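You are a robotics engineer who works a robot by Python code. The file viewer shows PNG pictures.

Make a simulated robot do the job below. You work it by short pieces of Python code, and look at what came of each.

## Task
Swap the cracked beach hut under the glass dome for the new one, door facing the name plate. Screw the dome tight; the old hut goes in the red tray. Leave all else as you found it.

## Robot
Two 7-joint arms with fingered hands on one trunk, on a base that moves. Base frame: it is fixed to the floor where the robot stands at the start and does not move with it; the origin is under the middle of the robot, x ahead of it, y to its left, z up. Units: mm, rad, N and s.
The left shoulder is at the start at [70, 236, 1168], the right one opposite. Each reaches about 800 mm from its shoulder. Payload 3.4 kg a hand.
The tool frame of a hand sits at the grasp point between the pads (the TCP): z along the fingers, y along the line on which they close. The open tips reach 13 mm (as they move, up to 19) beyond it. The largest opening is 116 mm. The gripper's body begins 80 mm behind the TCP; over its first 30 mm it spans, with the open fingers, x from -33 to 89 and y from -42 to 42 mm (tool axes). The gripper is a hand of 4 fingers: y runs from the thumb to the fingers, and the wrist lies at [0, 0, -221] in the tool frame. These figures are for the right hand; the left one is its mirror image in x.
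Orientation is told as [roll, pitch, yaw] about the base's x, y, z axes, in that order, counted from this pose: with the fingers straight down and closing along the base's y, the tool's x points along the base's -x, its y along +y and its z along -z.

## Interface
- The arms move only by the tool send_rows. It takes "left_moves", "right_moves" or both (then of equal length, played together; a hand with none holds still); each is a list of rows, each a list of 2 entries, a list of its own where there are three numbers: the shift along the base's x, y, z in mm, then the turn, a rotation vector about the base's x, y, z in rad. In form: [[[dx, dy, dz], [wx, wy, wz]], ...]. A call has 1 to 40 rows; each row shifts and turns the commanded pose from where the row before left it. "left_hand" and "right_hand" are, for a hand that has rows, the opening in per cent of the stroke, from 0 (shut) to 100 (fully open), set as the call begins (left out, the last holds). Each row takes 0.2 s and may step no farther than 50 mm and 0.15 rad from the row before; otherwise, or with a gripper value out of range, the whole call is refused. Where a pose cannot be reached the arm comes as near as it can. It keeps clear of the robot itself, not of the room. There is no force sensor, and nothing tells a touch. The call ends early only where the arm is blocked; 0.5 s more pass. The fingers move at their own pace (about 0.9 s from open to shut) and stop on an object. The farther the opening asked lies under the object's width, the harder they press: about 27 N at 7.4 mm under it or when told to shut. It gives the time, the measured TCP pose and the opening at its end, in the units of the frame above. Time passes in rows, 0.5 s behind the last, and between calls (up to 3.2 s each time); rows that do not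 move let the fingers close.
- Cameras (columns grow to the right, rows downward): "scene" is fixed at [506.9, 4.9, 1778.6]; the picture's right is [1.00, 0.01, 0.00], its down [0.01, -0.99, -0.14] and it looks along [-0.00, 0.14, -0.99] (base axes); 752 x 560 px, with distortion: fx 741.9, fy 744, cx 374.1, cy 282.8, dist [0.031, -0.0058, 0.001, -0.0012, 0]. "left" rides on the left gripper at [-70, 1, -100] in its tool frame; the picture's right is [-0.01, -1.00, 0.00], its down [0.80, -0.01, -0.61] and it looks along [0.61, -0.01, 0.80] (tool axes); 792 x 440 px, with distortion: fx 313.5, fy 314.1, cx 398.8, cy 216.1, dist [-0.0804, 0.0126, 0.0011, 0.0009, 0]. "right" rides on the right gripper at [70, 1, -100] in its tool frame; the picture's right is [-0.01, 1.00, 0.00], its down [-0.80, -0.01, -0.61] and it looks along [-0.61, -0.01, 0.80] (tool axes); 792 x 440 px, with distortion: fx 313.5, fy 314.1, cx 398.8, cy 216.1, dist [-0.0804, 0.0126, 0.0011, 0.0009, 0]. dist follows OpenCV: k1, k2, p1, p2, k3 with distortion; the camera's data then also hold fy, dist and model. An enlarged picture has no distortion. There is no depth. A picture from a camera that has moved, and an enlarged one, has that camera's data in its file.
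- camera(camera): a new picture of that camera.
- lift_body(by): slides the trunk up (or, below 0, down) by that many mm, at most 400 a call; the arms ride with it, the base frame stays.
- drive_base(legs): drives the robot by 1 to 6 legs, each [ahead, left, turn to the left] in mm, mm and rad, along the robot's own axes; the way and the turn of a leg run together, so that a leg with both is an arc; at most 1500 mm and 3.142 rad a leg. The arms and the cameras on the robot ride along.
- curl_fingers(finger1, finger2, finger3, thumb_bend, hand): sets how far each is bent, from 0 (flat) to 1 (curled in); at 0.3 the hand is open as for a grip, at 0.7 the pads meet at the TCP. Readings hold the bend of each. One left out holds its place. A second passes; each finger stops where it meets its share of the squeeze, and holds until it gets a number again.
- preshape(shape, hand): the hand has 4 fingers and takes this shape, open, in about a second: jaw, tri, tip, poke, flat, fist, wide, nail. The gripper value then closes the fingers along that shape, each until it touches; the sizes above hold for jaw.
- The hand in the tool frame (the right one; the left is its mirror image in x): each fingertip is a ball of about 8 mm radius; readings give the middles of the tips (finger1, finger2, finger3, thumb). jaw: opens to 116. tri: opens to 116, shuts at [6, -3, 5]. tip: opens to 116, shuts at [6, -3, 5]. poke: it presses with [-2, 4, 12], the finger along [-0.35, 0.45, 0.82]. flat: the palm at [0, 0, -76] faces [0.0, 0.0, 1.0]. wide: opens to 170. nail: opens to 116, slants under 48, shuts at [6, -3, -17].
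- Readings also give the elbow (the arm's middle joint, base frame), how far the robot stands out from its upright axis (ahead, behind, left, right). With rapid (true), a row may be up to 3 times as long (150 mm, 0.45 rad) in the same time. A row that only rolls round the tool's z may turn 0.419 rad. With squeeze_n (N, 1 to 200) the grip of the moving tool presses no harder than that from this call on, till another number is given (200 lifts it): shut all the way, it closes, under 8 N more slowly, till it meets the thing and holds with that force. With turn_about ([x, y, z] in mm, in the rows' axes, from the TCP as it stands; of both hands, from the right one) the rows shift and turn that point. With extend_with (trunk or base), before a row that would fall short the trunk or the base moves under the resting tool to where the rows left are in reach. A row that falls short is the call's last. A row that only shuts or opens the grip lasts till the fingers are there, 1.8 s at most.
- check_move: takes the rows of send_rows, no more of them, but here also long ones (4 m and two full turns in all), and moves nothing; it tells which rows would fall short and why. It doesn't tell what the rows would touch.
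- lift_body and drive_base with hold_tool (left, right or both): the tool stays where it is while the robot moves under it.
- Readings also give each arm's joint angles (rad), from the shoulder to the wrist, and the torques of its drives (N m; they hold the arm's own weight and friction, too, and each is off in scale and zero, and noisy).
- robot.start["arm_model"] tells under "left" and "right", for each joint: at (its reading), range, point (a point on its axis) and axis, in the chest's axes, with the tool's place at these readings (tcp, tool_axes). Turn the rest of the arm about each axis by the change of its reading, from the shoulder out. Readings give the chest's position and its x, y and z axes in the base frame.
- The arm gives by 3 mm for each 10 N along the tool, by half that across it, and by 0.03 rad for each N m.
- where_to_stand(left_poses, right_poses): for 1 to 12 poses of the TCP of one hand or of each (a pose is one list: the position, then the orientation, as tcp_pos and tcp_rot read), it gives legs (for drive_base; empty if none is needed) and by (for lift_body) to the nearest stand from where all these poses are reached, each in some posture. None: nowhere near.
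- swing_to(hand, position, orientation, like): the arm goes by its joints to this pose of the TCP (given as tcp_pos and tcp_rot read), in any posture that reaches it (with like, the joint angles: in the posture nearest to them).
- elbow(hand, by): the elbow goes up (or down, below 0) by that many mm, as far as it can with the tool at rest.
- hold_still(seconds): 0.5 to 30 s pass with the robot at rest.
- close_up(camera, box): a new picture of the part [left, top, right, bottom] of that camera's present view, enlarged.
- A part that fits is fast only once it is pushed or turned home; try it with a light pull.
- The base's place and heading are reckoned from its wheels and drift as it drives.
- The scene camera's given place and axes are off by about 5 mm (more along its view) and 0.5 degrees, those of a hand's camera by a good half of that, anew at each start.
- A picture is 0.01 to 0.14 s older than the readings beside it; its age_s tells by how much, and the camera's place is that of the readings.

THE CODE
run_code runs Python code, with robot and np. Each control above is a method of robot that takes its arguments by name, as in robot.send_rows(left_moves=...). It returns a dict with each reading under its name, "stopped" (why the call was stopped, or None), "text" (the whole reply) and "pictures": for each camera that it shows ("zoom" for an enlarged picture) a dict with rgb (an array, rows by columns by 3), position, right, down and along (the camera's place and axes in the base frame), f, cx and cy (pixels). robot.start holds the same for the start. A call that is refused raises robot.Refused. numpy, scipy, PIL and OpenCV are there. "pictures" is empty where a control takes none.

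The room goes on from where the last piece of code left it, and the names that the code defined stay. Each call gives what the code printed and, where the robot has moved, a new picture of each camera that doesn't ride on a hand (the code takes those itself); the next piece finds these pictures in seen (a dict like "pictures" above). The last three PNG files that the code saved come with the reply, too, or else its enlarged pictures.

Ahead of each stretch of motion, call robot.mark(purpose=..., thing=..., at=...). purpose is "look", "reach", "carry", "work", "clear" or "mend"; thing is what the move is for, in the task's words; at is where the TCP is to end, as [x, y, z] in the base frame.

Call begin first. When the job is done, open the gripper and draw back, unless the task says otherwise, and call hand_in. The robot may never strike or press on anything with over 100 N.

Request:
begin()

```text
The code runs in /workdir/runs/start0.
t: 0.0
left_tcp_pos: [452.2, 255.1, 1113.3]
left_tcp_rot: [0.0, 0.002, -0.002]
left_finger_gap: 115.9
left_shape: jaw
left_bend: [0.3, 0.3, 0.3, 0.3]
left_fingertips: [[-18.4, 66.3, 5.1], [19.4, 65.7, 5.5], [19.6, -66.2, 5.6], [-18.7, -65.4, 5.1]]
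left_joint angles: [1.703, 0.946, -1.211, 1.754, -1.398, 2.011, -0.71]
left_joint torques: [10.5, -0.51, 6.18, -0.83, -0.06, 0.02, -0.2]
left_elbow: [249.1, 443.1, 1201.1]
right_tcp_pos: [457.9, -122.6, 1026.1]
right_tcp_rot: [0.001, 0.001, 0.0]
right_finger_gap: 116.0
right_shape: jaw
right_bend: [0.3, 0.3, 0.3, 0.3]
right_fingertips: [[19.6, 65.5, 4.7], [-19.2, 65.8, 5.1], [-19.5, -66.5, 5.1], [19.4, -65.8, 4.6]]
right_joint angles: [1.328, 0.564, -1.026, 1.78, -1.703, 2.011, 2.702]
right_joint torques: [12.56, 0.21, 4.6, 1.1, 0.04, 0.02, 0.11]
right_elbow: [308.6, -363.0, 1125.0]
trunk travel left (down, up): [-675.0, 265.0]
robot x, y, heading: [0.4, 1.3, 0.004]
stands out: [547.0, 263.0, 515.0, 434.0]
chest position: [2.9, 0.4, 1168.6]
chest axes: [[1.0, 0.0, -0.0029], [0.0, 1.0, -0.0005], [0.0029, 0.0005, 1.0]]
at 0 s; pictures: scene
```

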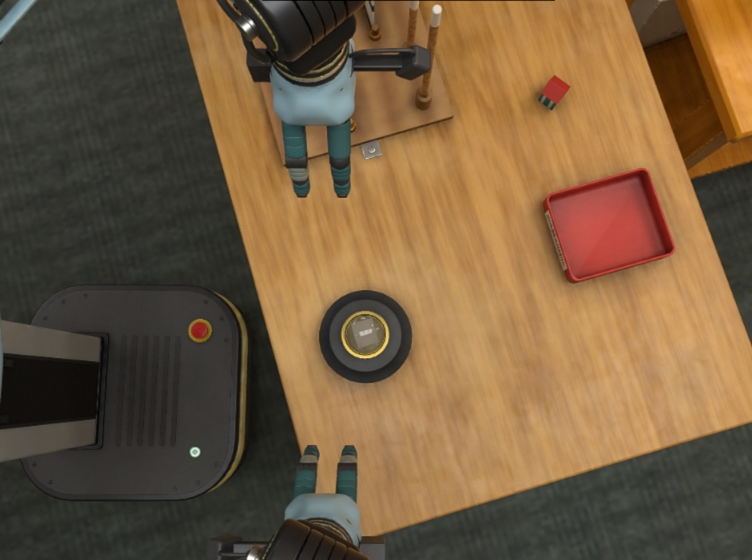

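```python
from PIL import Image
import cv2, json
print(robot.start.keys())
print({k:v for k,v in robot.start['pictures']['scene'].items() if k!='rgb'})
def save(p,name): Image.fromarray(p['rgb']).save(name)
z=robot.close_up(camera='scene',box=[305,280,425,395]); save(z['pictures']['zoom'],'a.png')
print({k:v for k,v in z['pictures']['zoom'].items() if k!='rgb'}, z['pictures']['zoom']['rgb'].shape)
l=robot.camera(camera='left'); save(l['pictures']['left'],'l.png')
r=robot.camera(camera='right'); save(r['pictures']['right'],'r.png')
print(robot.start['arm_model'])
```

```text
dict_keys(['stopped', 'text', 't', 'left_tcp_pos', 'left_tcp_rot', 'left_finger_gap', 'left_shape', 'left_bend', 'left_fingertips', 'left_joint angles', 'left_joint torques', 'left_elbow', 'right_tcp_pos', 'right_tcp_rot', 'right_finger_gap', 'right_shape', 'right_bend', 'right_fingertips', 'right_joint angles', 'right_joint torques', 'right_elbow', 'trunk travel left (down, up)', 'robot x, y, heading', 'stands out', 'chest position', 'chest axes', 'pictures', 'arm_model'])
{'position': array([ 506.9,    4.9, 1778.6]), 'right': array([0.9999, 0.0105, 0.    ]), 'down': array([ 0.0104, -0.9899, -0.1417]), 'along': array([-0.0015,  0.1417, -0.9899]), 'f': 741.9, 'cx': 374.1, 'cy': 282.8, 'fy': 744.0, 'dist': array([ 0.031 , -0.0058,  0.001 , -0.0012,  0.    ]), 'model': 'radial', 'age_s': 0.032}
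{'position': array([ 506.9,    4.9, 1778.6]), 'right': array([0.9999, 0.0105, 0.    ]), 'down': array([ 0.0104, -0.9899, -0.1417]), 'along': array([-0.0015,  0.1417, -0.9899]), 'f': 3631.7, 'cx': 420.4, 'cy': 13.6, 'age_s': 0.032} (561, 752, 3)
{'left': {'at': [1.70292, 0.94632, -1.21143, 1.75318, -1.39783, 2.01097, -0.71105], 'range': [[-1.15192, 2.96706], [-0.40143, 2.56563], [-2.56563, 2.56563], [0.03491, 2.51327], [-2.86234, 2.86234], [-2.00713, 2.00713], [-3.00197, 3.00197]], 'point': [[66.6, 168.6, 0.4], [66.6, 235.5, 0.4], [114.1, 302.1, 6.9], [245.2, 441.7, 35.0], [322.4, 395.1, 81.1], [443.8, 253.6, 169.6], [444.1, 253.7, 114.6]], 'axis': [[0.0, -1.0, -0.0005], [-0.1346, -0.0005, 0.9909], [-0.5793, -0.8113, -0.0791], [0.4087, -0.2051, -0.8893], [-0.5884, 0.6856, -0.4286], [0.7576, 0.6527, 0.004], [-0.0049, -0.0005, 1.0]], 'slides': [False, False, False, False, False, False, False], 'tcp': [444.9, 253.8, -51.8], 'tool_axes': [[-1.0, 0.0, -0.0049], [-0.0001, 1.0, 0.0005], [0.0049, 0.0005, -1.0]]}, 'right': {'at': [1.32802, 0.56392, -1.02713, 1.78058, -1.70274, 2.00992, 2.70125], 'range': [[-1.15192, 2.96706], [-0.40143, 2.56563], [-2.56563, 2.56563], [0.03491, 2.51327], [-2.86234, 2.86234], [-2.00713, 2.00713], [-3.00197, 3.00197]], 'point': [[66.6, -169.8, 0.2], [66.6, -236.7, 0.2], [133.9, -280.5, -16.3], [307.4, -362.1, -43.5], [371.0, -293.3, -5.3], [450.2, -124.3, 82.9], [450.5, -124.3, 27.9]], 'axis': [[0.0, -1.0, -0.0005], [-0.2376, 0.0005, -0.9714], [0.821, -0.5344, -0.2011], [-0.0653, -0.4377, 0.8968], [0.3837, 0.8186, 0.4274], [-0.9045, 0.4264, -0.0044], [0.005, 0.0004, -1.0]], 'slides': [False, False, False, False, False, False, False], 'tcp': [451.4, -124.2, -138.5], 'tool_axes': [[-1.0, 0.0001, -0.005], [0.0001, 1.0, 0.0004], [0.005, 0.0004, -1.0]]}}
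at 0 s; pictures: a.png, l.png, r.png
```

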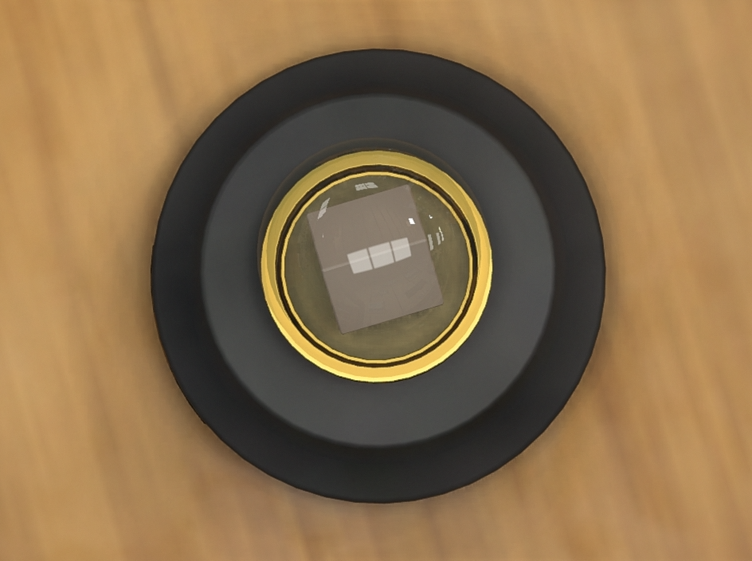

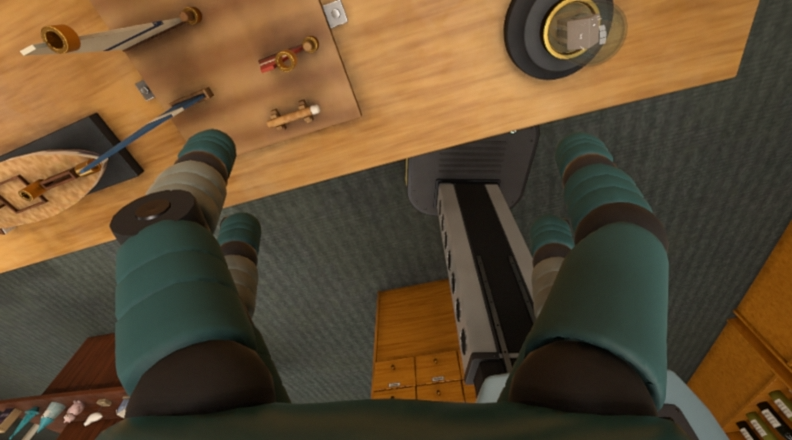

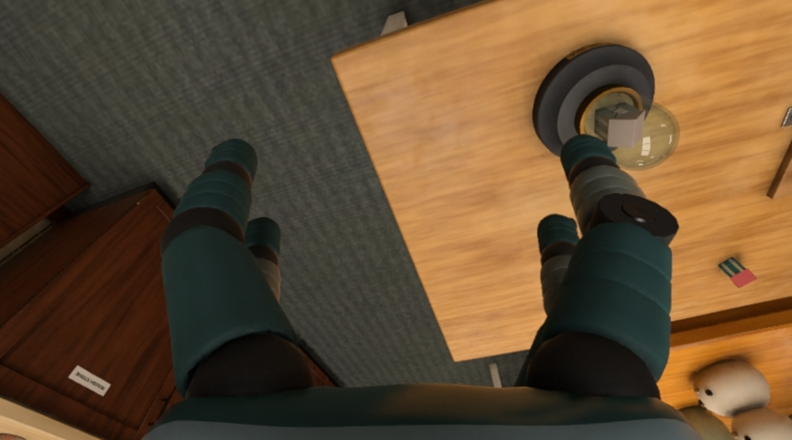

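```python
zr=robot.close_up(camera='right',box=[520,30,700,180])['pictures']['zoom']; save(zr,'a.png')
zl=robot.close_up(camera='left',box=[490,0,650,100])['pictures']['zoom']; save(zl,'b.png')
zh=robot.close_up(camera='scene',box=[514,60,594,125])['pictures']['zoom']; save(zh,'c.png')
for p in (zr,zl,zh): print({k:v for k,v in p.items() if k!='rgb'})
```

```text
{'position': array([ 388.1, -122.6, 1125.9]), 'right': array([ 8.3e-03,  1.0e+00, -8.0e-04]), 'down': array([ 0.7954, -0.0061,  0.6061]), 'along': array([ 0.6061, -0.0057, -0.7954]), 'f': 817.3, 'cx': -196.8, 'cy': 535.9, 'age_s': 0.031}
{'position': array([ 520.5,  254.4, 1212.3]), 'right': array([ 8.3e-03, -1.0e+00, -9.0e-04]), 'down': array([-0.7952, -0.0072,  0.6064]), 'along': array([-0.6064, -0.0043, -0.7952]), 'f': 1170.0, 'cx': -288.7, 'cy': 881.3, 'age_s': 0.05}
{'position': array([ 506.9,    4.9, 1778.6]), 'right': array([0.9999, 0.0105, 0.    ]), 'down': array([ 0.0104, -0.9899, -0.1417]), 'along': array([-0.0015,  0.1417, -0.9899]), 'f': 6438.4, 'cx': -1182.0, 'cy': 1923.3, 'age_s': 0.032}
at 0 s; pictures: a.png, b.png, c.png
```

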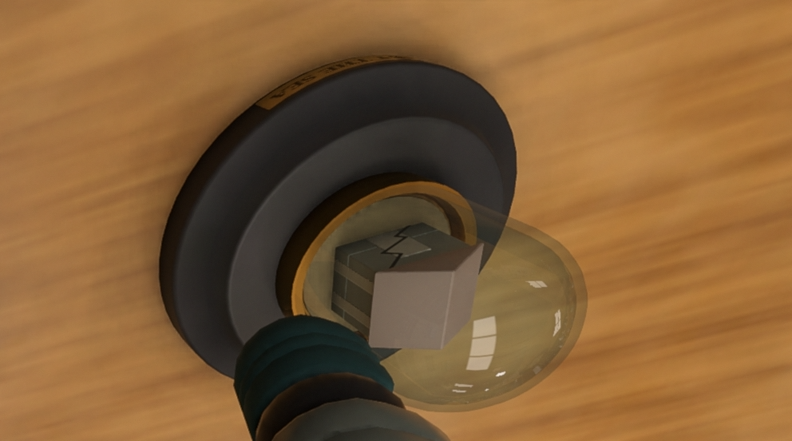

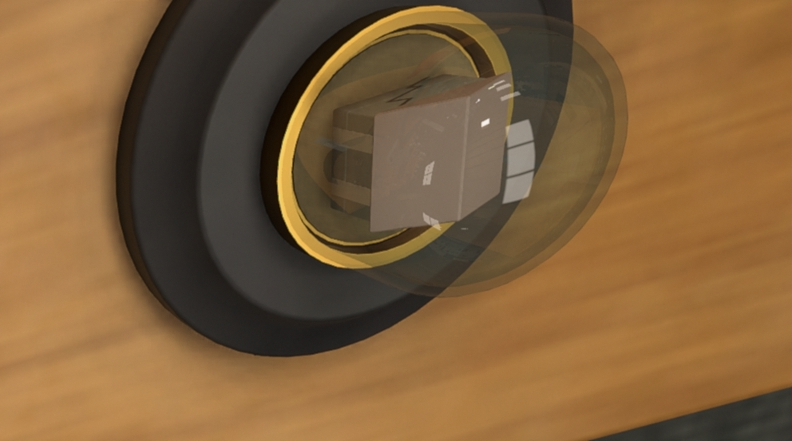

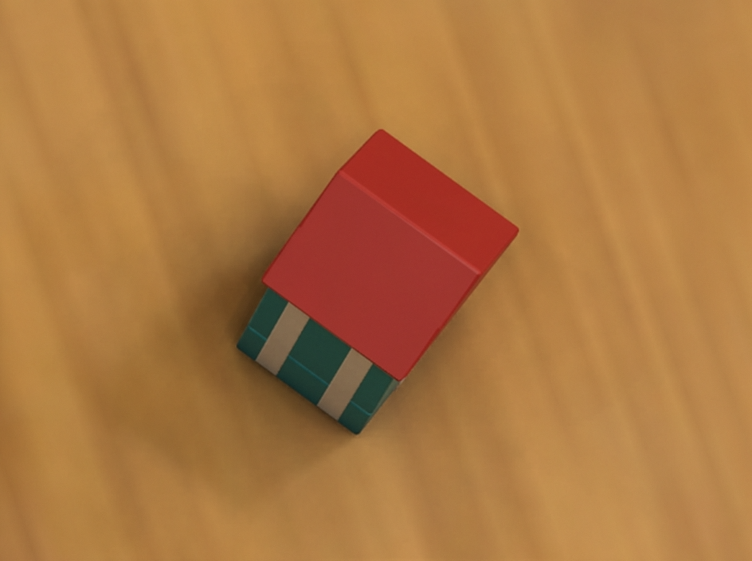

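```python
zr2=robot.close_up(camera='right',box=[575,80,685,175])['pictures']['zoom']; save(zr2,'a.png')
zr3=robot.close_up(camera='right',box=[700,245,775,300])['pictures']['zoom']; save(zr3,'b.png')
zr4=robot.close_up(camera='right',box=[545,30,645,90])['pictures']['zoom']; save(zr4,'c.png')
for p in (zr2,zr3,zr4): print({k:v for k,v in p.items() if k!='rgb'})
```

```text
{'position': array([ 388.1, -122.6, 1125.9]), 'right': array([ 8.3e-03,  1.0e+00, -8.0e-04]), 'down': array([ 0.7954, -0.0061,  0.6061]), 'along': array([ 0.6061, -0.0057, -0.7954]), 'f': 1310.2, 'cx': -629.2, 'cy': 617.1, 'age_s': 0.031}
{'position': array([ 388.1, -122.6, 1125.9]), 'right': array([ 8.3e-03,  1.0e+00, -8.0e-04]), 'down': array([ 0.7954, -0.0061,  0.6061]), 'along': array([ 0.6061, -0.0057, -0.7954]), 'f': 2228.0, 'cx': -2242.1, 'cy': -217.8, 'age_s': 0.031}
{'position': array([ 388.1, -122.6, 1125.9]), 'right': array([ 8.3e-03,  1.0e+00, -8.0e-04]), 'down': array([ 0.7954, -0.0061,  0.6061]), 'along': array([ 0.6061, -0.0057, -0.7954]), 'f': 1940.4, 'cx': -892.6, 'cy': 1245.1, 'age_s': 0.031}
at 0 s; pictures: a.png, b.png, c.png
```

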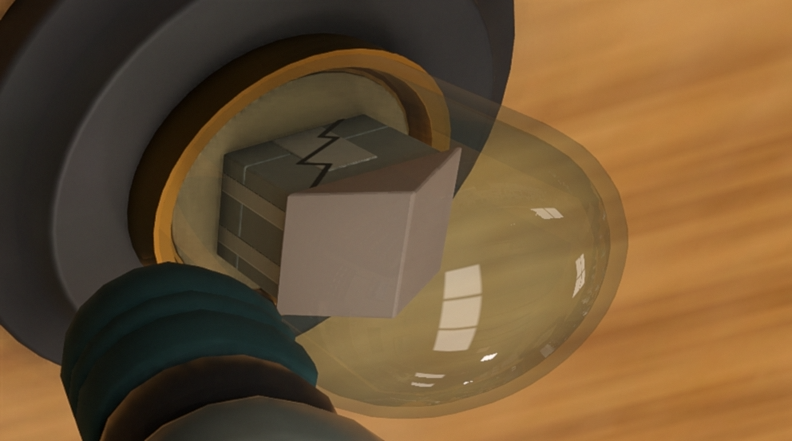

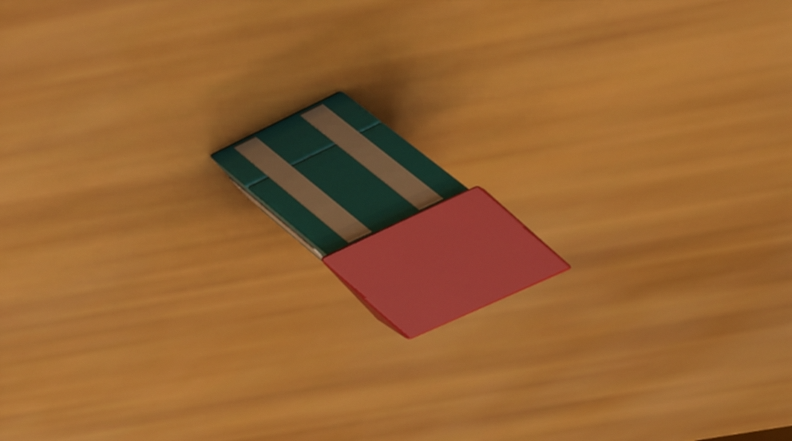

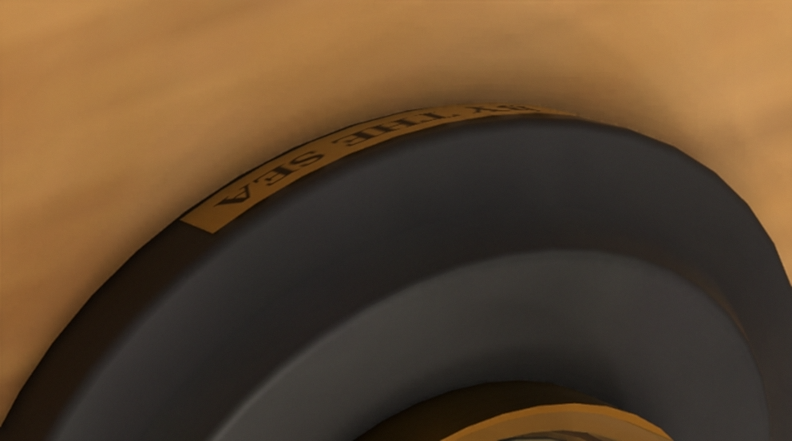

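```python
def ray(p,u,v):
    if 'dist' in p and p.get('dist') is not None:
        K=np.array([[p['f'],0,p['cx']],[0,p.get('fy',p['f']),p['cy']],[0,0,1]])
        x,y=cv2.undistortPointsIter(np.array([[[u,v]]],float),K,np.array(p['dist'],float),None,None,(3,100,1e-10))[0,0]
    else:
        x=(u-p['cx'])/p['f']; y=(v-p['cy'])/p['f']
    d=np.array(p['along'])+x*np.array(p['right'])+y*np.array(p['down'])
    return np.array(p['position'],float), d/np.linalg.norm(d)
def onz(p,u,v,z):
    o,d=ray(p,u,v); return o+d*(z-o[2])/d[2]
def tri(*obs):
    A=np.zeros((3,3));b=np.zeros(3);R=[]
    for p,u,v in obs:
        o,d=ray(p,u,v);M=np.eye(3)-np.outer(d,d);A+=M;b+=M@o;R.append((o,M))
    X=np.linalg.solve(A,b)
    return X.round(1),[round(float(np.linalg.norm(M@(X-o))),1) for o,M in R]
def proj(p,X):
    X=np.atleast_2d(np.array(X,float))-np.array(p['position'])
    c=np.stack([X@np.array(p['right']),X@np.array(p['down']),X@np.array(p['along'])],1)
    x=c[:,0]/c[:,2];y=c[:,1]/c[:,2]
    if 'dist' in p and p.get('dist') is not None:
        k1,k2,p1,p2,k3=p['dist'];r2=x*x+y*y;s=1+k1*r2+k2*r2**2+k3*r2**3
        x,y=x*s+2*p1*x*y+p2*(r2+2*x*x), y*s+p1*(r2+2*y*y)+2*p2*x*y
    return np.stack([p['cx']+p['f']*x,p['cy']+p.get('fy',p['f'])*y],1)
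zs=z['pictures']['zoom']; S0=robot.start['pictures']['scene']; L0=l['pictures']['left']; R0=r['pictures']['right']
# old hut roof corners
print('roof -x,-y',tri((zs,341,333),(zr2,288,194),(zl,458,220) if 0 else (zr,374,273)))
print('roof -x,+y',tri((zs,308,214),(zr2,461,149),(zl,371,231)))
print('roof +x,+y',tri((zs,408,184),(zl,374,114)))
print('roof +x,-y',tri((zs,443,302),(zr2,279,314),(zl,510,73)))
print('ridge -x',tri((zs,323,270),(zr2,414,191),(zl,459,220)))
print('ridge +x',tri((zs,426,241),(zr2,396,317),(zl,469,96)))
# new hut
print('new roof',tri((zh,263,281),(zr3,477,187)),tri((zh,401,380),(zr3,323,259)),tri((zh,341,172),(zr3,571,266)),tri((zh,480,273),(zr3,408,338)))
print('new foot',tri((zh,237,346),(zr3,341,92)),tri((zh,358,434),(zr3,210,155)))
print('table corner',tri((R0,331,59),(L0,737,76)))
print('board corner',tri((S0,284,165),(L0,361,117)))
print('clip',tri((S0,372,150),(L0,335,13)))
```

```text
roof -x,-y (array([482.4,  56.7, 868.5]), [4.7, 2.6, 2.2])
roof -x,+y (array([473.7,  84.8, 871.2]), [4.3, 3.1, 1.3])
roof +x,+y (array([500.2,  92. , 870.4]), [2.7, 2.7])
roof +x,-y (array([507.5,  63.4, 871.2]), [4.6, 3.3, 1.5])
ridge -x (array([477.9,  70. , 883.1]), [4.4, 3.4, 1.2])
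ridge +x (array([503.2,  77.8, 883.2]), [4.6, 3.7, 1.1])
new roof (array([722.9, 403. , 827.2]), [4.5, 4.5]) (array([743.9, 387.3, 827.2]), [4.6, 4.6]) (array([732.2, 415.8, 839.3]), [4.8, 4.8]) (array([753.4, 399.7, 839.4]), [4.5, 4.5])
new foot (array([725. , 403.8, 799.1]), [4.5, 4.5]) (array([744. , 389.6, 798.8]), [4.6, 4.6])
table corner (array([ 445.3, -187.9,  805.9]), [0.6, 0.6])
board corner (array([382.7, 299.9, 823.3]), [2.1, 2.1])
clip (array([498.6, 324. , 814.1]), [2.3, 2.3])
at 0 s; pictures: none, as the robot has not moved
```

```python
from scipy.spatial.transform import Rotation as Rot
R0m=np.array([[-1,0,0],[0,1,0],[0,0,-1.]])
def toolR(rot): return Rot.from_euler('xyz',rot).as_matrix()@R0m
def tips(st,h): 
    return np.array(st[h+'_tcp_pos'])+np.array(st[h+'_fingertips'])@toolR(st[h+'_tcp_rot']).T
print('roof -x,-y',tri((zr2,288,194),(zl,494,203)))
print('roof -x,+y',tri((zr2,461,149),(zl,371,231)))
print('roof +x,-y',tri((zr2,279,314),(zl,510,73)))
print('ridge -x',tri((zr2,414,191),(zl,459,220)))
print('ridge +x',tri((zr2,396,317),(zl,469,96)))
st=robot.start
for h in('left','right'):
    print(h,tips(st,h).round(1),proj(S0,tips(st,h)).round(1))
print(proj(L0,tips(st,'left')).round(1),proj(R0,tips(st,'right')).round(1))
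za=robot.close_up(camera='scene',box=[270,130,390,215])['pictures']['zoom']
zb=robot.close_up(camera='scene',box=[270,430,390,515])['pictures']['zoom']
def draw(p,pts,name,rad=None,col=(0,255,0)):
    im=p['rgb'].copy()
    pts=np.atleast_2d(pts)
    for X,(u,v) in zip(pts,proj(p,pts)):
        if abs(u)>5000 or abs(v)>5000: continue
        if rad:
            rr=p['f']*rad/((X-p['position'])@p['along']); cv2.circle(im,(int(round(u)),int(round(v))),int(round(rr)),col,1)
        cv2.circle(im,(int(round(u)),int(round(v))),1,col,-1)
    Image.fromarray(im).save(name)
draw(za,tips(st,'left'),'a.png',8);draw(zb,tips(st,'right'),'b.png',8)
zt=robot.close_up(camera='scene',box=[500,140,700,300])['pictures']['zoom'];save(zt,'c.png')
```

```text
roof -x,-y (array([479. ,  55.8, 871.8]), [0.0, 0.0])
roof -x,+y (array([471.6,  85.1, 871.7]), [1.0, 1.0])
roof +x,-y (array([505.1,  63.9, 872.1]), [1.1, 1.1])
ridge -x (array([475.6,  70.3, 883.7]), [1.2, 1.2])
ridge +x (array([500.8,  78.4, 884. ]), [1.4, 1.4])
left [[ 470.7  321.4 1108.2]
 [ 432.9  320.8 1107.8]
 [ 432.5  188.9 1107.7]
 [ 470.8  189.7 1108.2]] [[339.5  52.7]
 [299.9  52.9]
 [296.1 188. ]
 [337.3 187.6]]
right [[ 438.3  -57.1 1021.5]
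 [ 477.1  -56.8 1021. ]
 [ 477.4 -189.1 1020.9]
 [ 438.5 -188.4 1021.5]] [[304.5 451.9]
 [343.5 451.9]
 [341.4 592.8]
 [301.1 591.8]]
[[217.7 151.4]
 [247.2 229.4]
 [544.9 232.2]
 [572.4 153.8]] [[576.7 152.1]
 [548.7 231.6]
 [252.5 233.6]
 [224.6 155.2]]
at 0 s; pictures: a.png, b.png, c.png
```

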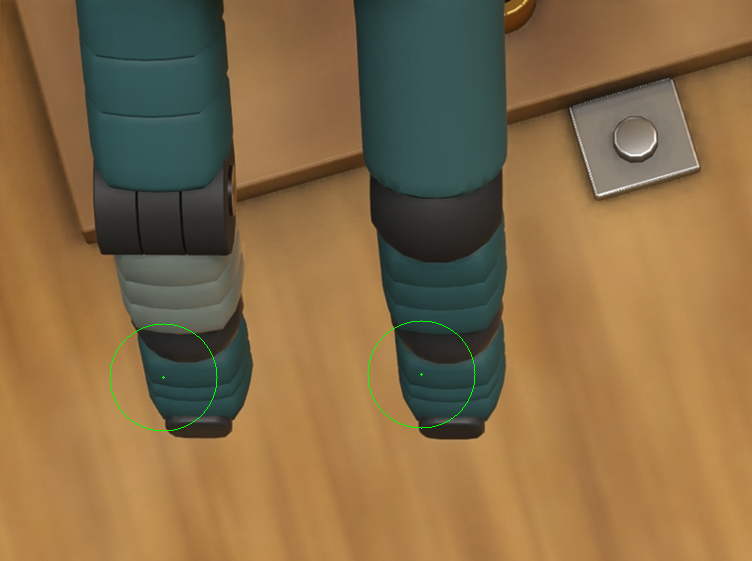

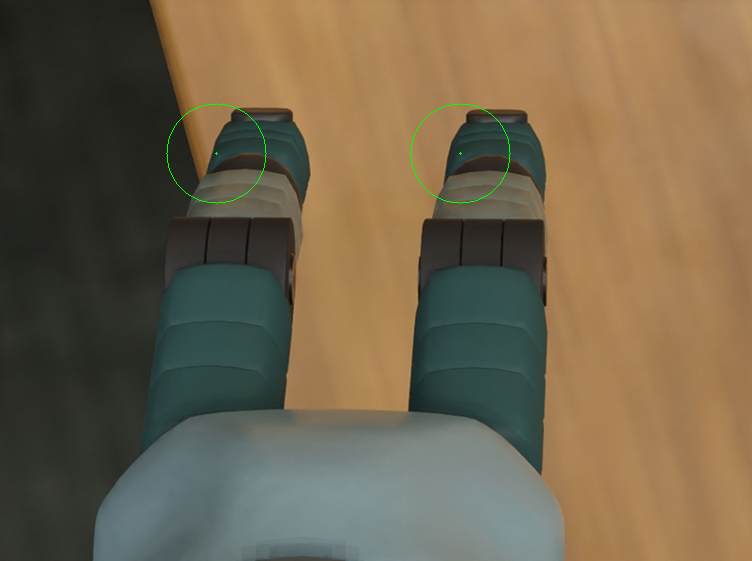

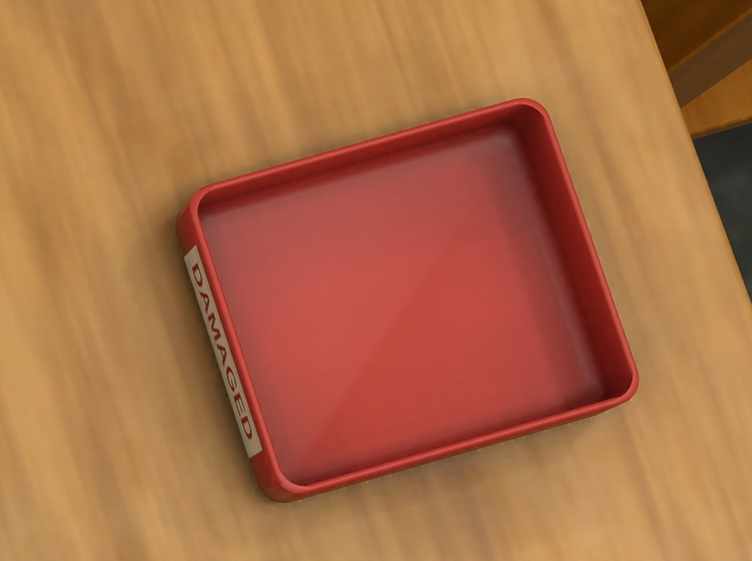

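```python
from scipy.optimize import least_squares
def corr(p,e):
    q=dict(p); A=np.stack([p['right'],p['down'],p['along']],1)
    U,_,Vt=np.linalg.svd(A); A=U@Vt
    B=A@Rot.from_rotvec(e[3:]).as_matrix()
    q['position']=np.array(p['position'])+A@e[:3]; q['right'],q['down'],q['along']=B.T
    return q
zcl=robot.close_up(camera='left',box=[270,0,400,130])['pictures']['zoom']; save(zcl,'a.png')
zcr=robot.close_up(camera='right',box=[740,80,792,210])['pictures']['zoom']; save(zcr,'b.png')
zcs=robot.close_up(camera='scene',box=[300,0,480,175])['pictures']['zoom']; save(zcs,'c.png')
```

```text
at 0 s; pictures: a.png, b.png, c.png
```

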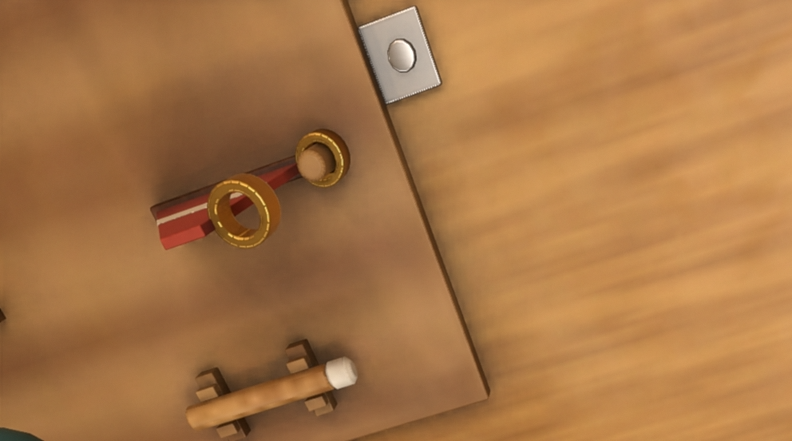

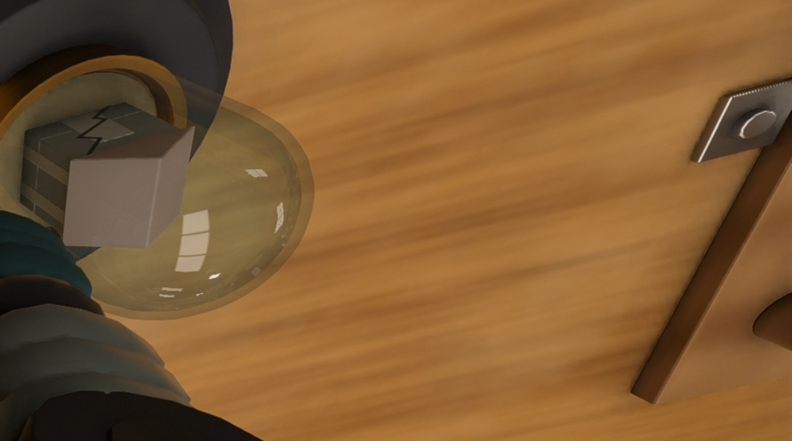

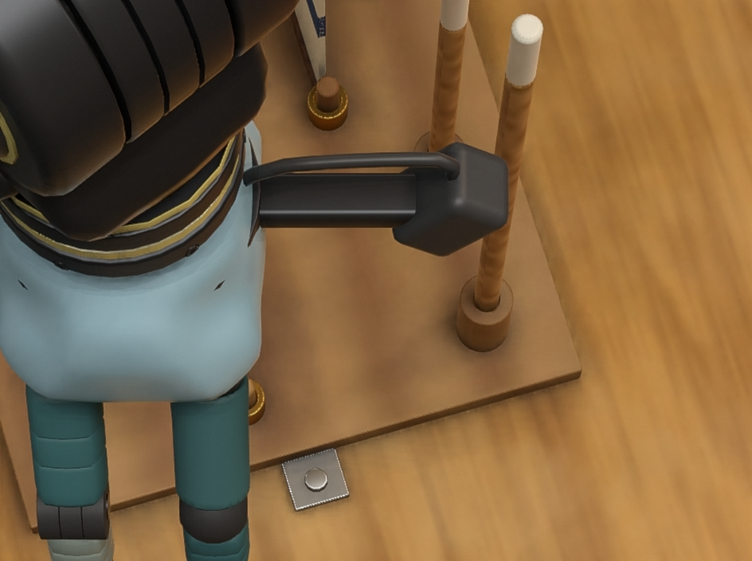

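```python
feats={
 'r1':[('S',zs,341,333),('R',zr2,288,194),('L',zl,494,203)],
 'r2':[('S',zs,308,214),('R',zr2,461,149),('L',zl,371,231)],
 'r3':[('S',zs,408,184),('L',zl,374,114)],
 'r4':[('S',zs,443,302),('R',zr2,279,314),('L',zl,510,73)],
 'r5':[('S',zs,323,270),('R',zr2,414,191),('L',zl,459,220)],
 'r6':[('S',zs,426,241),('R',zr2,396,317),('L',zl,469,96)],
 'n1':[('S',zh,263,281),('R',zr3,477,187)],'n2':[('S',zh,401,380),('R',zr3,323,259)],
 'n3':[('S',zh,341,172),('R',zr3,571,266)],'n4':[('S',zh,480,273),('R',zr3,408,338)],
 'n5':[('S',zh,237,346),('R',zr3,341,92)],'n6':[('S',zh,358,434),('R',zr3,210,155)],
 'clip':[('S',za,636,137),('R',zcr,759,124),('L',zcl,402,55)],
 'clip1':[('S',za,699,168),('R',zcr,697,162),('L',zcl,415,7)],
 'clip2':[('S',za,597,197),('R',zcr,729,96),('L',zcl,441,83)],
 'bc1':[('S',zcs,581,372),('R',zcr,654,402)],
 'bc2':[('S',za,85,233),('L',zcl,487,397)],
 'tc':[('R',R0,331,59),('L',L0,737,76)],
}
tl=tips(st,'left');tr=tips(st,'right')
known=[('S',za,196,383,tl[2]),('S',za,451,380,tl[3]),('S',zb,262,159,tr[0]),('S',zb,497,159,tr[1])]
names=list(feats)
X0=np.array([tri(*[o[1:] for o in feats[n]])[0] for n in names])
def res(v):
    E={'S':v[:6],'L':v[6:12],'R':v[12:18]};X=v[18:].reshape(-1,3);out=[]
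    for n,x in zip(names,X):
        for c,p,u,vv in feats[n]:
            d=(x-p['position'])@p['along']; s=max(0.3*p['f']/d,1.0)
            out+=list((proj(corr(p,E[c]),x)[0]-[u,vv])/s)
    for c,p,u,vv,x in known:
        out+=list((proj(corr(p,E[c]),x)[0]-[u,vv])/np.array([5,8]))
    out+=list(E['S']/np.array([3,3,6,.006,.006,.006]))
    for c in 'LR': out+=list(E[c]/np.array([1.7,1.7,2,.0035,.0035,.0035]))
    return np.array(out)
sol=least_squares(res,np.r_[np.zeros(18),X0.ravel()],x_scale='jac')
E={'S':sol.x[:6],'L':sol.x[6:12],'R':sol.x[12:18]}
np.set_printoptions(suppress=True,precision=4,linewidth=160)
print(E,sol.cost)
P=dict(zip(names,sol.x[18:].reshape(-1,3)))
for n in names: print(n,P[n].round(1))
```

```text
{'S': array([-2.624 , -1.5435,  3.0334, -0.0009, -0.004 ,  0.0036]), 'L': array([-0.3074,  0.7951,  0.9188,  0.0007,  0.0003, -0.0029]), 'R': array([-2.9196,  0.4954, -1.6973,  0.0034, -0.004 ,  0.0051])} 34.410780755179296
r1 [479.4  55.3 869. ]
r2 [471.6  84.7 869.7]
r3 [496.7  92.6 869. ]
r4 [505.5  63.1 869.7]
r5 [475.8  69.9 881.7]
r6 [501.2  77.6 882. ]
n1 [719.6 398.4 828.9]
n2 [740.3 382.6 829. ]
n3 [728.8 410.9 841.2]
n4 [749.8 394.8 841.1]
n5 [721.6 399.1 801. ]
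n6 [740.4 384.8 800.7]
clip [494.2 326.2 806.1]
clip1 [507.9 320.6 802.5]
clip2 [485.9 314.  802. ]
bc1 [604.5 372.3 810.1]
bc2 [375.7 303.8 807.8]
tc [ 444.4 -192.7  800. ]
at 0 s; pictures: none, as the robot has not moved
```

```python
zsC,zrC,zlC,zr2C,zr4C=corr(zs,E['S']),corr(zr,E['R']),corr(zl,E['L']),corr(zr2,E['R']),corr(zr4,E['R'])
def fitcirc(obs,x0):
    def f(v):
        return [np.linalg.norm(onz(p,u,w,v[2])[:2]-v[:2])-v[3] for p,u,w in obs]
    s=least_squares(f,x0); return s.x.round(1),np.round(s.fun,1)
print('base top rim',fitcirc([(zsC,151,275),(zsC,605,275),(zsC,378,49),(zsC,378,503),(zr4C,217,234),(zr4C,350,162),(zr4C,530,114),(zr4C,60,410),(zlC,131,150),(zlC,300,356),(zrC,516,175)],[488,74,815,59]))
print('step',fitcirc([(zsC,201,270),(zsC,555,270),(zsC,378,94),(zsC,378,447),(zr4C,580,249),(zr4C,400,300),(zr4C,230,422),(zlC,197,180),(zlC,320,319),(zrC,229,280),(zrC,410,117)],[488,74,825,45]))
print('ring top outer',fitcirc([(zsC,261,266),(zsC,493,266),(zsC,377,151),(zsC,377,382),(zr2C,153,245),(zr2C,360,48),(zr2C,450,125),(zlC,278,190),(zlC,350,268),(zlC,440,6)],[488,74,840,29]))
print('ring top inner',fitcirc([(zsC,276,266),(zsC,479,266),(zsC,377,165),(zsC,377,368),(zr2C,172,228),(zr2C,352,67),(zlC,293,187),(zlC,358,254)],[488,74,840,26]))
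print('ring foot',fitcirc([(zr2C,127,210),(zr2C,320,33),(zr2C,190,90),(zlC,261,180)],[488,74,828,29]))
print('inner ring',fitcirc([(zsC,282,266),(zsC,473,266),(zsC,377,171),(zsC,377,363),(zlC,415,29),(zlC,355,247)],[488,74,835,24]))
# dome outline: capsule
def dcaps(p,u,w,c,z1):
    o,d=ray(p,u,w); zz=np.linspace(820,z1,400); Q=np.c_[np.full(400,c[0]),np.full(400,c[1]),zz]-o
    return np.min(np.linalg.norm(Q-np.outer(Q@d,d),axis=1))
ob=[(zr2C,628,235),(zr2C,600,160),(zr2C,520,113),(zr2C,440,76),(zr2C,590,330),(zr2C,500,399),(zr2C,410,418),(zlC,628,110),(zlC,590,35),(zlC,520,13),(zlC,600,200),(zlC,530,270),(zlC,450,297),(zlC,380,283)]
s=least_squares(lambda v:[dcaps(p,u,w,v[:2],v[2])-v[3] for p,u,w in ob],[488,74,885,26]);print('dome',s.x.round(1),s.fun.round(1))
S0C=corr(S0,E['S']); zcsC=corr(zcs,E['S'])
m1=onz(zcsC,483,326,810);print('mast1',m1.round(),[ (zz,onz(zcsC,527,27,zz).round()) for zz in (950,980,1000,1020)])
print('mast2',onz(zcsC,437,165,810).round())
ztC=corr(zt,E['S'])
print('tray',[onz(ztC,u,v,830).round() for u,v in [(185,192),(540,92),(645,395),(280,502)]])
print('plate',onz(zr4C,217,234,815),onz(zr4C,578,118,815))
print('table edge',[onz(S0C,u,v,800).round() for u,v in [(177,0),(297,440),(375,536),(752,424),(627,0),(752,345)]])
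```

```text
base top rim (array([488.3,  74. , 814.6,  60. ]), array([ 0.2, -0.1, -0.1,  0.2,  0.5, -0.4,  0.2, -0.3,  0.1, -0.3,  0.1]))
step (array([488.6,  74.1, 831.9,  45.9]), array([ 0.2, -0. , -0.3,  0.3,  0.5, -0.7, -0.1,  0.2, -0.5,  0.1,  0.4]))
ring top outer (array([488.5,  73.7, 845.4,  29.6]), array([ 0.2,  0. , -0. , -0. , -0.1,  0.1, -0. , -0. , -0.2,  0.1]))
ring top inner (array([488.5,  73.7, 845.9,  26. ]), array([-0. ,  0.1, -0. ,  0.1, -0.2,  0.2, -0. , -0.2]))
ring foot (array([488.2,  73.6, 831.8,  29.1]), array([-0., -0.,  0.,  0.]))
inner ring (array([488.5,  73.9, 840.9,  24.7]), array([-0.1, -0.2, -0. ,  0. ,  0.2,  0.1]))
dome [488.5  73.8 886.5  28.7] [ 0.2  0.2 -0.2  0.3 -0.2  0.1 -0.1  0.3 -0.1 -0.  -0.  -0.1 -0.2 -0.1]
mast1 [564. 392. 810.] [(950, array([572., 451., 950.])), (980, array([569., 435., 980.])), (1000, array([ 567.,  424., 1000.])), (1020, array([ 566.,  413., 1020.]))]
mast2 [544. 464. 810.]
tray [array([722., 259., 830.]), array([855., 298., 830.]), array([889., 183., 830.]), array([754., 142., 830.])]
plate [442.6073  34.072  815.    ] [428.6456  79.8379 815.    ]
table edge [array([221., 542., 800.]), array([401., -59., 800.]), array([ 503., -176.,  800.]), array([985., -33., 800.]), array([849., 545., 800.]), array([992.,  68., 800.])]
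at 0 s; pictures: none, as the robot has not moved
```

```python
AM=robot.start['arm_model']
def fk(h,q,full=False):
    m=AM[h];R=np.eye(3);t=np.zeros(3);pts=[]
    for i in range(7):
        p=np.array(m['point'][i]);a=np.array(m['axis'][i]);a=a/np.linalg.norm(a)
        pts.append(R@p+t)
        Ri=Rot.from_rotvec(a*(q[i]-m['at'][i])).as_matrix()
        t=R@(p-Ri@p)+t;R=R@Ri
    pos=R@np.array(m['tcp'])+t; Rt=R@np.array(m['tool_axes']).T
    return (pos,Rt,np.array(pts)) if full else (pos,Rt)
def Rz(a): return Rot.from_rotvec([0,0,a]).as_matrix()
def ik(h,pos,Rt,stand,q0=None,n=12,seed=0):
    # stand=(x,y,heading,chest z); solution with the best margin to the limits
    Rc=Rz(stand[2]);pc=np.array([stand[0],stand[1],stand[3]])+Rc@[3,0,0]
    p=Rc.T@(np.array(pos)-pc);Rr=Rc.T@Rt
    rg=np.array(AM[h]['range']);rs=np.random.RandomState(seed);best=None
    for k in range(n):
        qi=np.array(AM[h]['at']) if (k==0 and q0 is None) else (np.array(q0) if k==0 else rs.uniform(rg[:,0],rg[:,1]))
        qi=np.clip(qi,rg[:,0]+.01,rg[:,1]-.01)
        def f(q):
            a,B=fk(h,q); mg=np.minimum(q-rg[:,0],rg[:,1]-q)
            return np.r_[(a-p),200*Rot.from_matrix(B@Rr.T).as_rotvec(),0.6*np.maximum(0,0.8-mg)**2]
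        s=least_squares(f,qi,bounds=(rg[:,0],rg[:,1]),max_nfev=80)
        if best is None or s.cost<best.cost: best=s
    q=best.x;_,_,pts=fk(h,q,True)
    return q.round(2),round(float(np.linalg.norm(best.fun[:6])),1),(Rc@pts[3]+pc).round()
def pose_R(dir_deg,lean_deg,cam='back',h='right'):
    # fingers lean by lean_deg from straight down toward dir_deg; closing axis level
    d=np.array([np.cos(np.radians(dir_deg)),np.sin(np.radians(dir_deg)),0]);L=np.radians(lean_deg)
    zt_=np.sin(L)*d+np.cos(L)*np.array([0,0,-1.]); up=np.cos(L)*d+np.sin(L)*np.array([0,0,1.])
    c=up if cam=='up' else -up
    x=c if h=='right' else -c
    return np.stack([x,np.cross(zt_,x),zt_],1)
def rpy(Rt): return Rot.from_matrix(Rt@R0m.T).as_euler('xyz')
C=np.array([488.5,73.8,0]);th=np.radians(16.9);U=np.array([np.cos(th),np.sin(th),0]);V=np.array([-np.sin(th),np.cos(th),0]);Z=np.array([0,0,1.])
def uv(p): p=np.array(p,float)[:2]-C[:2]; return np.array([p@U[:2],p@V[:2]]).round(1)
zleg=robot.close_up(camera='right',box=[320,0,520,90])['pictures']['zoom'];save(zleg,'a.png')
zship=robot.close_up(camera='left',box=[0,0,380,280])['pictures']['zoom'];save(zship,'b.png')
R0C=corr(R0,E['R']);L0C=corr(L0,E['L'])
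print('leg',onz(R0C,404,12,0),uv(onz(R0C,404,12,0)),uv(onz(R0C,390,15,0)))
for nm,(u,v) in {'sail foot':(191,17),'sail ring':(60,38),'sail tip':(27,50),'blue foot':(205,94),'blue ring':(32,189),'flag ring':(286,62),'flag foot':(311,45)}.items():
    print(nm,[(zz,uv(onz(L0C,u,v,zz))) for zz in (815,900,950,1000)])
```

```text
leg [ 449.2899 -111.7687    0.    ] [ -91.5 -166.2] [ -96.9 -210.1]
sail foot [(815, array([128.2, 396. ])), (900, array([118.3, 346.4])), (950, array([112.5, 317.2])), (1000, array([106.7, 288. ]))]
sail ring [(815, array([165.9, 567.1])), (900, array([147.9, 480.9])), (950, array([137.4, 430.1])), (1000, array([126.8, 379.4]))]
sail tip [(815, array([170.6, 621.2])), (900, array([151.6, 523.3])), (950, array([140.5, 465.8])), (1000, array([129.3, 408.2]))]
blue foot [(815, array([ 48.6, 432.3])), (900, array([ 55.7, 374.9])), (950, array([ 59.9, 341.1])), (1000, array([ 64.2, 307.3]))]
blue ring [(815, array([ 17.1, 818.5])), (900, array([ 31. , 678.4])), (950, array([ 39.2, 596. ])), (1000, array([ 47.4, 513.6]))]
flag ring [(815, array([ 49.9, 314.1])), (900, array([ 56.8, 282. ])), (950, array([ 60.8, 263.1])), (1000, array([ 64.9, 244.2]))]
flag foot [(815, array([ 57.8, 277.7])), (900, array([ 63. , 253.4])), (950, array([ 66.1, 239.1])), (1000, array([ 69.1, 224.8]))]
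at 0 s; pictures: a.png, b.png
```

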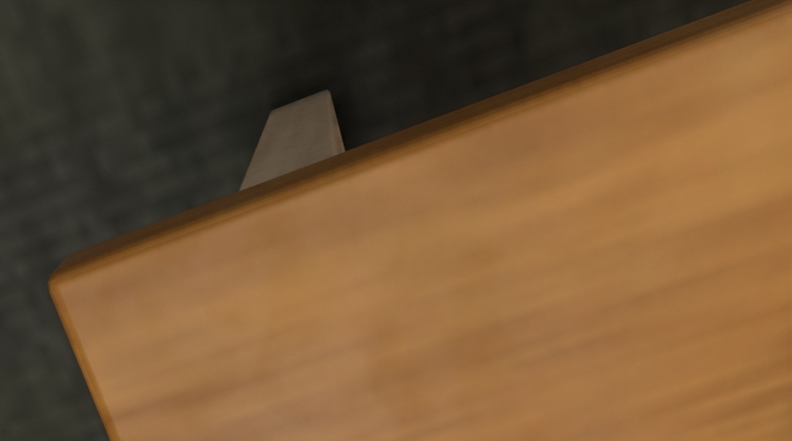

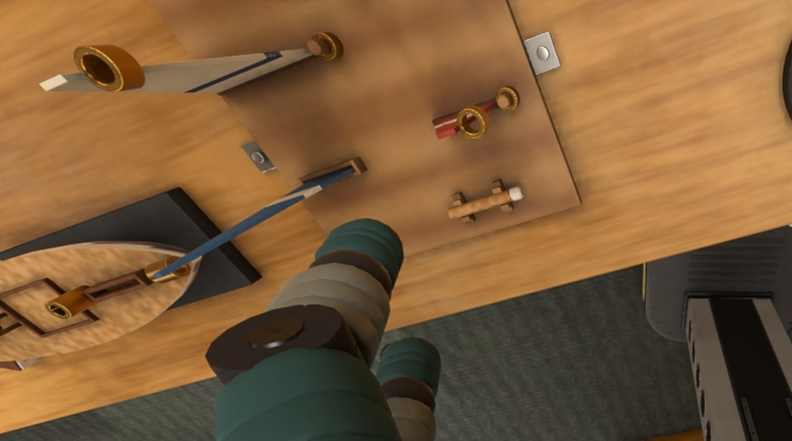

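```python
NH=np.array([734.6,396.7,0]); NH=np.array([*(P['n3'][:2]+P['n4'][:2])/2,0]); print(NH,uv(NH))
def evalstand(D,v0,dh,cz,lean=20,n=5):
    o=C+U*(-120-D)+V*v0; stand=(o[0],o[1],th+dh,cz)
    print('stand',np.round(stand,2))
    for nm,h,pos,Rt in [
      ('dome','left',C+Z*883,pose_R(17,0,'up','left')),
      ('hold','right',C-20*V+Z*830,pose_R(107,75,'up')),
      ('new','right',NH+Z*822,pose_R(52.5,lean,'back')),
      ('place','right',C+Z*862,pose_R(-73,lean,'back')),
      ('tray','right',C+U*320+V*48+Z*830,pose_R(17,lean,'back'))]:
        q,e,el=ik(h,pos,Rt,stand,n=n); print('  ',nm,q,e,uv(el),el[2])
import time;t0=time.time()
evalstand(200,200,0,1168);print(time.time()-t0)
evalstand(160,200,0,1200,lean=15)
```

```text
[739.3417 402.8606   0.    ] [335.7 241.9]
stand [ 124.18  172.14    0.29 1168.  ]
   dome [ 1.39 -0.39 -1.63  1.22 -1.73  1.52  0.05] 0.0 [-13.6 304.3] 1123.0
   hold [ 0.96  1.38 -1.84  1.7  -0.14  1.06  2.33] 0.0 [-189.8 -299.6] 1117.0
   new [ 1.28 -0.3  -1.39  0.2  -1.85  0.98  1.45] 8.2 [-6.8 72.3] 1102.0
   place [ 1.69  0.76 -2.05  2.29 -1.78  1.57 -1.59] 0.0 [ -34.1 -206.8] 1180.0
   tray [ 1.19  0.42 -1.35  1.13 -2.14  1.21  2.31] 0.0 [  -5.4 -122.5] 1077.0
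4.337732791900635
stand [ 162.45  183.77    0.29 1200.  ]
   dome [ 1.24 -0.39 -1.64  1.31 -1.88  1.55  0.15] 0.0 [ 17.7 304.2] 1120.0
   hold [ 0.78  1.38 -1.79  1.69 -0.12  1.04  2.2 ] 0.0 [-158.5 -299.7] 1139.0
   new [ 1.24 -0.33 -1.52  0.21 -1.77  1.04  1.5 ] 0.3 [27.2 77.6] 1122.0
   place [-0.4  -0.4  -0.3   2.41  2.32  1.99  2.89] 0.0 [-281.8   78.5] 961.0
   tray [ 1.09  0.46 -1.32  1.22 -2.16  1.27  2.34] 0.0 [  21.5 -133.8] 1089.0
at 0 s; pictures: none, as the robot has not moved
```

```python
def optstand(D,lean,verbose=True):
    poses=[('dome','left',C+Z*883,pose_R(17,0,'up','left'),[1.39,-0.3,-1.63,1.22,-1.73,1.52,0.05]),
      ('hold','right',C-20*V+Z*830,pose_R(107,75,'up'),[0.96,1.38,-1.84,1.7,-0.14,1.06,2.33]),
      ('new','right',NH+Z*822,pose_R(52.5,lean,'back'),[1.28,-0.3,-1.39,0.4,-1.85,0.98,1.45]),
      ('place','right',C+Z*862,pose_R(-73,lean,'back'),[1.69,0.76,-2.05,2.29,-1.78,1.57,-1.59])]
    def f(x):
        o=C+U*(-120-D)+V*x[0]*100;Rc=Rz(th+x[1]);pc=np.array([o[0],o[1],x[2]*100])+Rc@[3,0,0];out=[]
        for i,(nm,h,pos,Rt,_) in enumerate(poses):
            q=x[3+7*i:10+7*i];a,B=fk(h,q);rg=np.array(AM[h]['range']);mg=np.minimum(q-rg[:,0],rg[:,1]-q)
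            out+=list(a-Rc.T@(pos-pc))+list(200*Rot.from_matrix(B@(Rc.T@Rt).T).as_rotvec())+list(10*np.maximum(0,0.55-mg)**2)
        return np.array(out)
    s=least_squares(f,np.r_[1.7,0,11.7,np.concatenate([p[4] for p in poses])])
    o=C+U*(-120-D)+V*s.x[0]*100
    print('D',D,'lean',lean,'v0,dh,cz',s.x[:3].round(2),'origin',o[:2].round(),'cost',round(s.cost,2))
    for i,p in enumerate(poses): print('   ',p[0],s.x[3+7*i:10+7*i].round(2))
for D in (220,170):
    for lean in (20,32): optstand(D,lean)
```

```text
D 220 lean 20 v0,dh,cz [-0.24  0.6  11.46] origin [170. -48.] cost 2.55
    dome [ 1.41 -0.29 -1.59  1.46 -1.72  1.58 -0.42]
    hold [ 0.81  1.66 -2.03  2.24  0.73  0.62  1.47]
    new [ 1.36  0.07 -1.52  0.36 -1.79  1.05  1.89]
    place [ 1.79  0.69 -2.06  2.24 -1.47  1.5  -1.06]
D 220 lean 32 v0,dh,cz [-0.19  0.47 11.58] origin [169. -44.] cost 0.51
    dome [ 1.4  -0.14 -1.61  1.58 -1.74  1.56 -0.31]
    hold [ 0.91  1.5  -2.02  2.16  0.62  0.54  1.62]
    new [ 1.3  -0.02 -1.57  0.46 -1.94  0.81  2.03]
    place [ 1.78  0.3  -2.12  1.93 -1.3   1.56 -1.17]
D 170 lean 20 v0,dh,cz [-0.77  0.69 12.05] origin [233. -84.] cost 0.34
    dome [ 1.22 -0.11 -1.65  1.69 -1.92  1.58 -0.44]
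    hold [ 0.58  1.33 -2.02  2.13  1.2   0.76  0.92]
    new [ 1.25  0.07 -1.56  0.44 -1.88  0.97  2.1 ]
    place [ 1.55  0.5  -2.02  2.12 -1.59  1.45 -0.85]
D 170 lean 32 v0,dh,cz [-0.99  0.66 12.19] origin [ 240. -105.] cost 0.05
    dome [ 1.22 -0.01 -1.67  1.74 -1.93  1.54 -0.45]
    hold [ 0.63  1.22 -2.02  2.07  1.28  0.72  0.89]
    new [ 1.18  0.05 -1.57  0.52 -2.15  0.78  2.33]
    place [ 1.54  0.22 -2.08  1.78 -1.37  1.52 -0.98]
at 0 s; pictures: none, as the robot has not moved
```

```python
def optstand2(D,v0,lean,hd=107):
    poses=[('dome','left',C+Z*883,pose_R(17,0,'up','left'),[1.39,-0.3,-1.63,1.22,-1.73,1.52,0.05]),
      ('hold','right',C-20*V+Z*830,pose_R(hd,75,'up'),[0.9,1.5,-2.0,2.1,0.6,0.6,1.6]),
      ('new','right',NH+Z*822,pose_R(52.5,lean,'back'),[1.28,-0.1,-1.39,0.4,-1.85,0.98,1.9]),
      ('place','right',C+Z*862,pose_R(-73,lean,'back'),[1.69,0.5,-2.05,2.1,-1.5,1.57,-1.2])]
    o=C+U*(-120-D)+V*v0
    def f(x):
        Rc=Rz(th+x[0]);pc=np.array([o[0],o[1],x[1]*100])+Rc@[3,0,0];out=[]
        for i,(nm,h,pos,Rt,_) in enumerate(poses):
            q=x[2+7*i:9+7*i];a,B=fk(h,q);rg=np.array(AM[h]['range']);mg=np.minimum(q-rg[:,0],rg[:,1]-q)
            out+=list(a-Rc.T@(pos-pc))+list(200*Rot.from_matrix(B@(Rc.T@Rt).T).as_rotvec())+list(10*np.maximum(0,0.55-mg)**2)
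        return np.array(out)
    s=least_squares(f,np.r_[0.3,11.7,np.concatenate([p[4] for p in poses])])
    leg=Rz(th+s.x[0]).T@(np.array([449,-112,0])-o);leg2=Rz(th+s.x[0]).T@(np.array([492,-99,0])-o)
    print('D',D,'v0',v0,'lean',lean,'heading,cz',round(th+s.x[0],2),round(s.x[1]*100),'origin',o[:2].round(),'cost',round(s.cost,2),'leg',leg[:2].round(),leg2[:2].round())
    for i,p in enumerate(poses): print('   ',p[0],s.x[2+7*i:9+7*i].round(2))
for D,v0,lean in [(200,70,25),(170,70,25),(150,60,20),(170,70,30)]: optstand2(D,v0,lean)
```

```text
D 200 v0 70 lean 25 heading,cz 0.54 1133 origin [162.  48.] cost 1.05 leg [ 164. -285.] [ 207. -296.]
    dome [ 1.48 -0.19 -1.6   1.6  -1.66  1.56 -0.02]
    hold [ 1.03  1.59 -2.01  2.15  0.07  0.66  2.16]
    new [ 1.36 -0.1  -1.57  0.52 -1.82  0.98  1.88]
    place [ 1.88  0.43 -2.08  2.2  -1.4   1.52 -1.24]
D 170 v0 70 lean 25 heading,cz 0.51 1173 origin [191.  56.] cost 0.68 leg [ 143. -273.] [ 187. -283.]
    dome [ 1.33 -0.14 -1.63  1.71 -1.81  1.58  0.08]
    hold [ 0.91  1.46 -2.02  2.07  0.19  0.65  1.94]
    new [ 1.27 -0.09 -1.57  0.64 -1.95  0.95  1.99]
    place [ 1.71  0.35 -2.08  2.2  -1.53  1.51 -1.14]
D 150 v0 60 lean 20 heading,cz 0.6 1243 origin [213.  53.] cost 0.93 leg [ 101. -270.] [ 144. -283.]
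    dome [ 1.03 -0.17 -1.67  1.65 -2.1   1.62 -0.04]
    hold [ 0.66  1.3  -2.02  1.87  0.5   0.75  1.54]
    new [ 1.16 -0.08 -1.57  0.53 -1.96  0.91  1.98]
    place [ 1.4   0.49 -2.07  2.22 -1.87  1.51 -1.02]
D 170 v0 70 lean 30 heading,cz 0.47 1163 origin [191.  56.] cost 0.35 leg [ 153. -268.] [ 197. -276.]
    dome [ 1.38 -0.11 -1.63  1.75 -1.76  1.56  0.12]
    hold [ 0.96  1.46 -2.02  2.09  0.12  0.63  2.03]
    new [ 1.26 -0.06 -1.57  0.76 -2.05  0.89  2.08]
    place [ 1.78  0.22 -2.1   2.11 -1.42  1.53 -1.17]
at 0 s; pictures: none, as the robot has not moved
```

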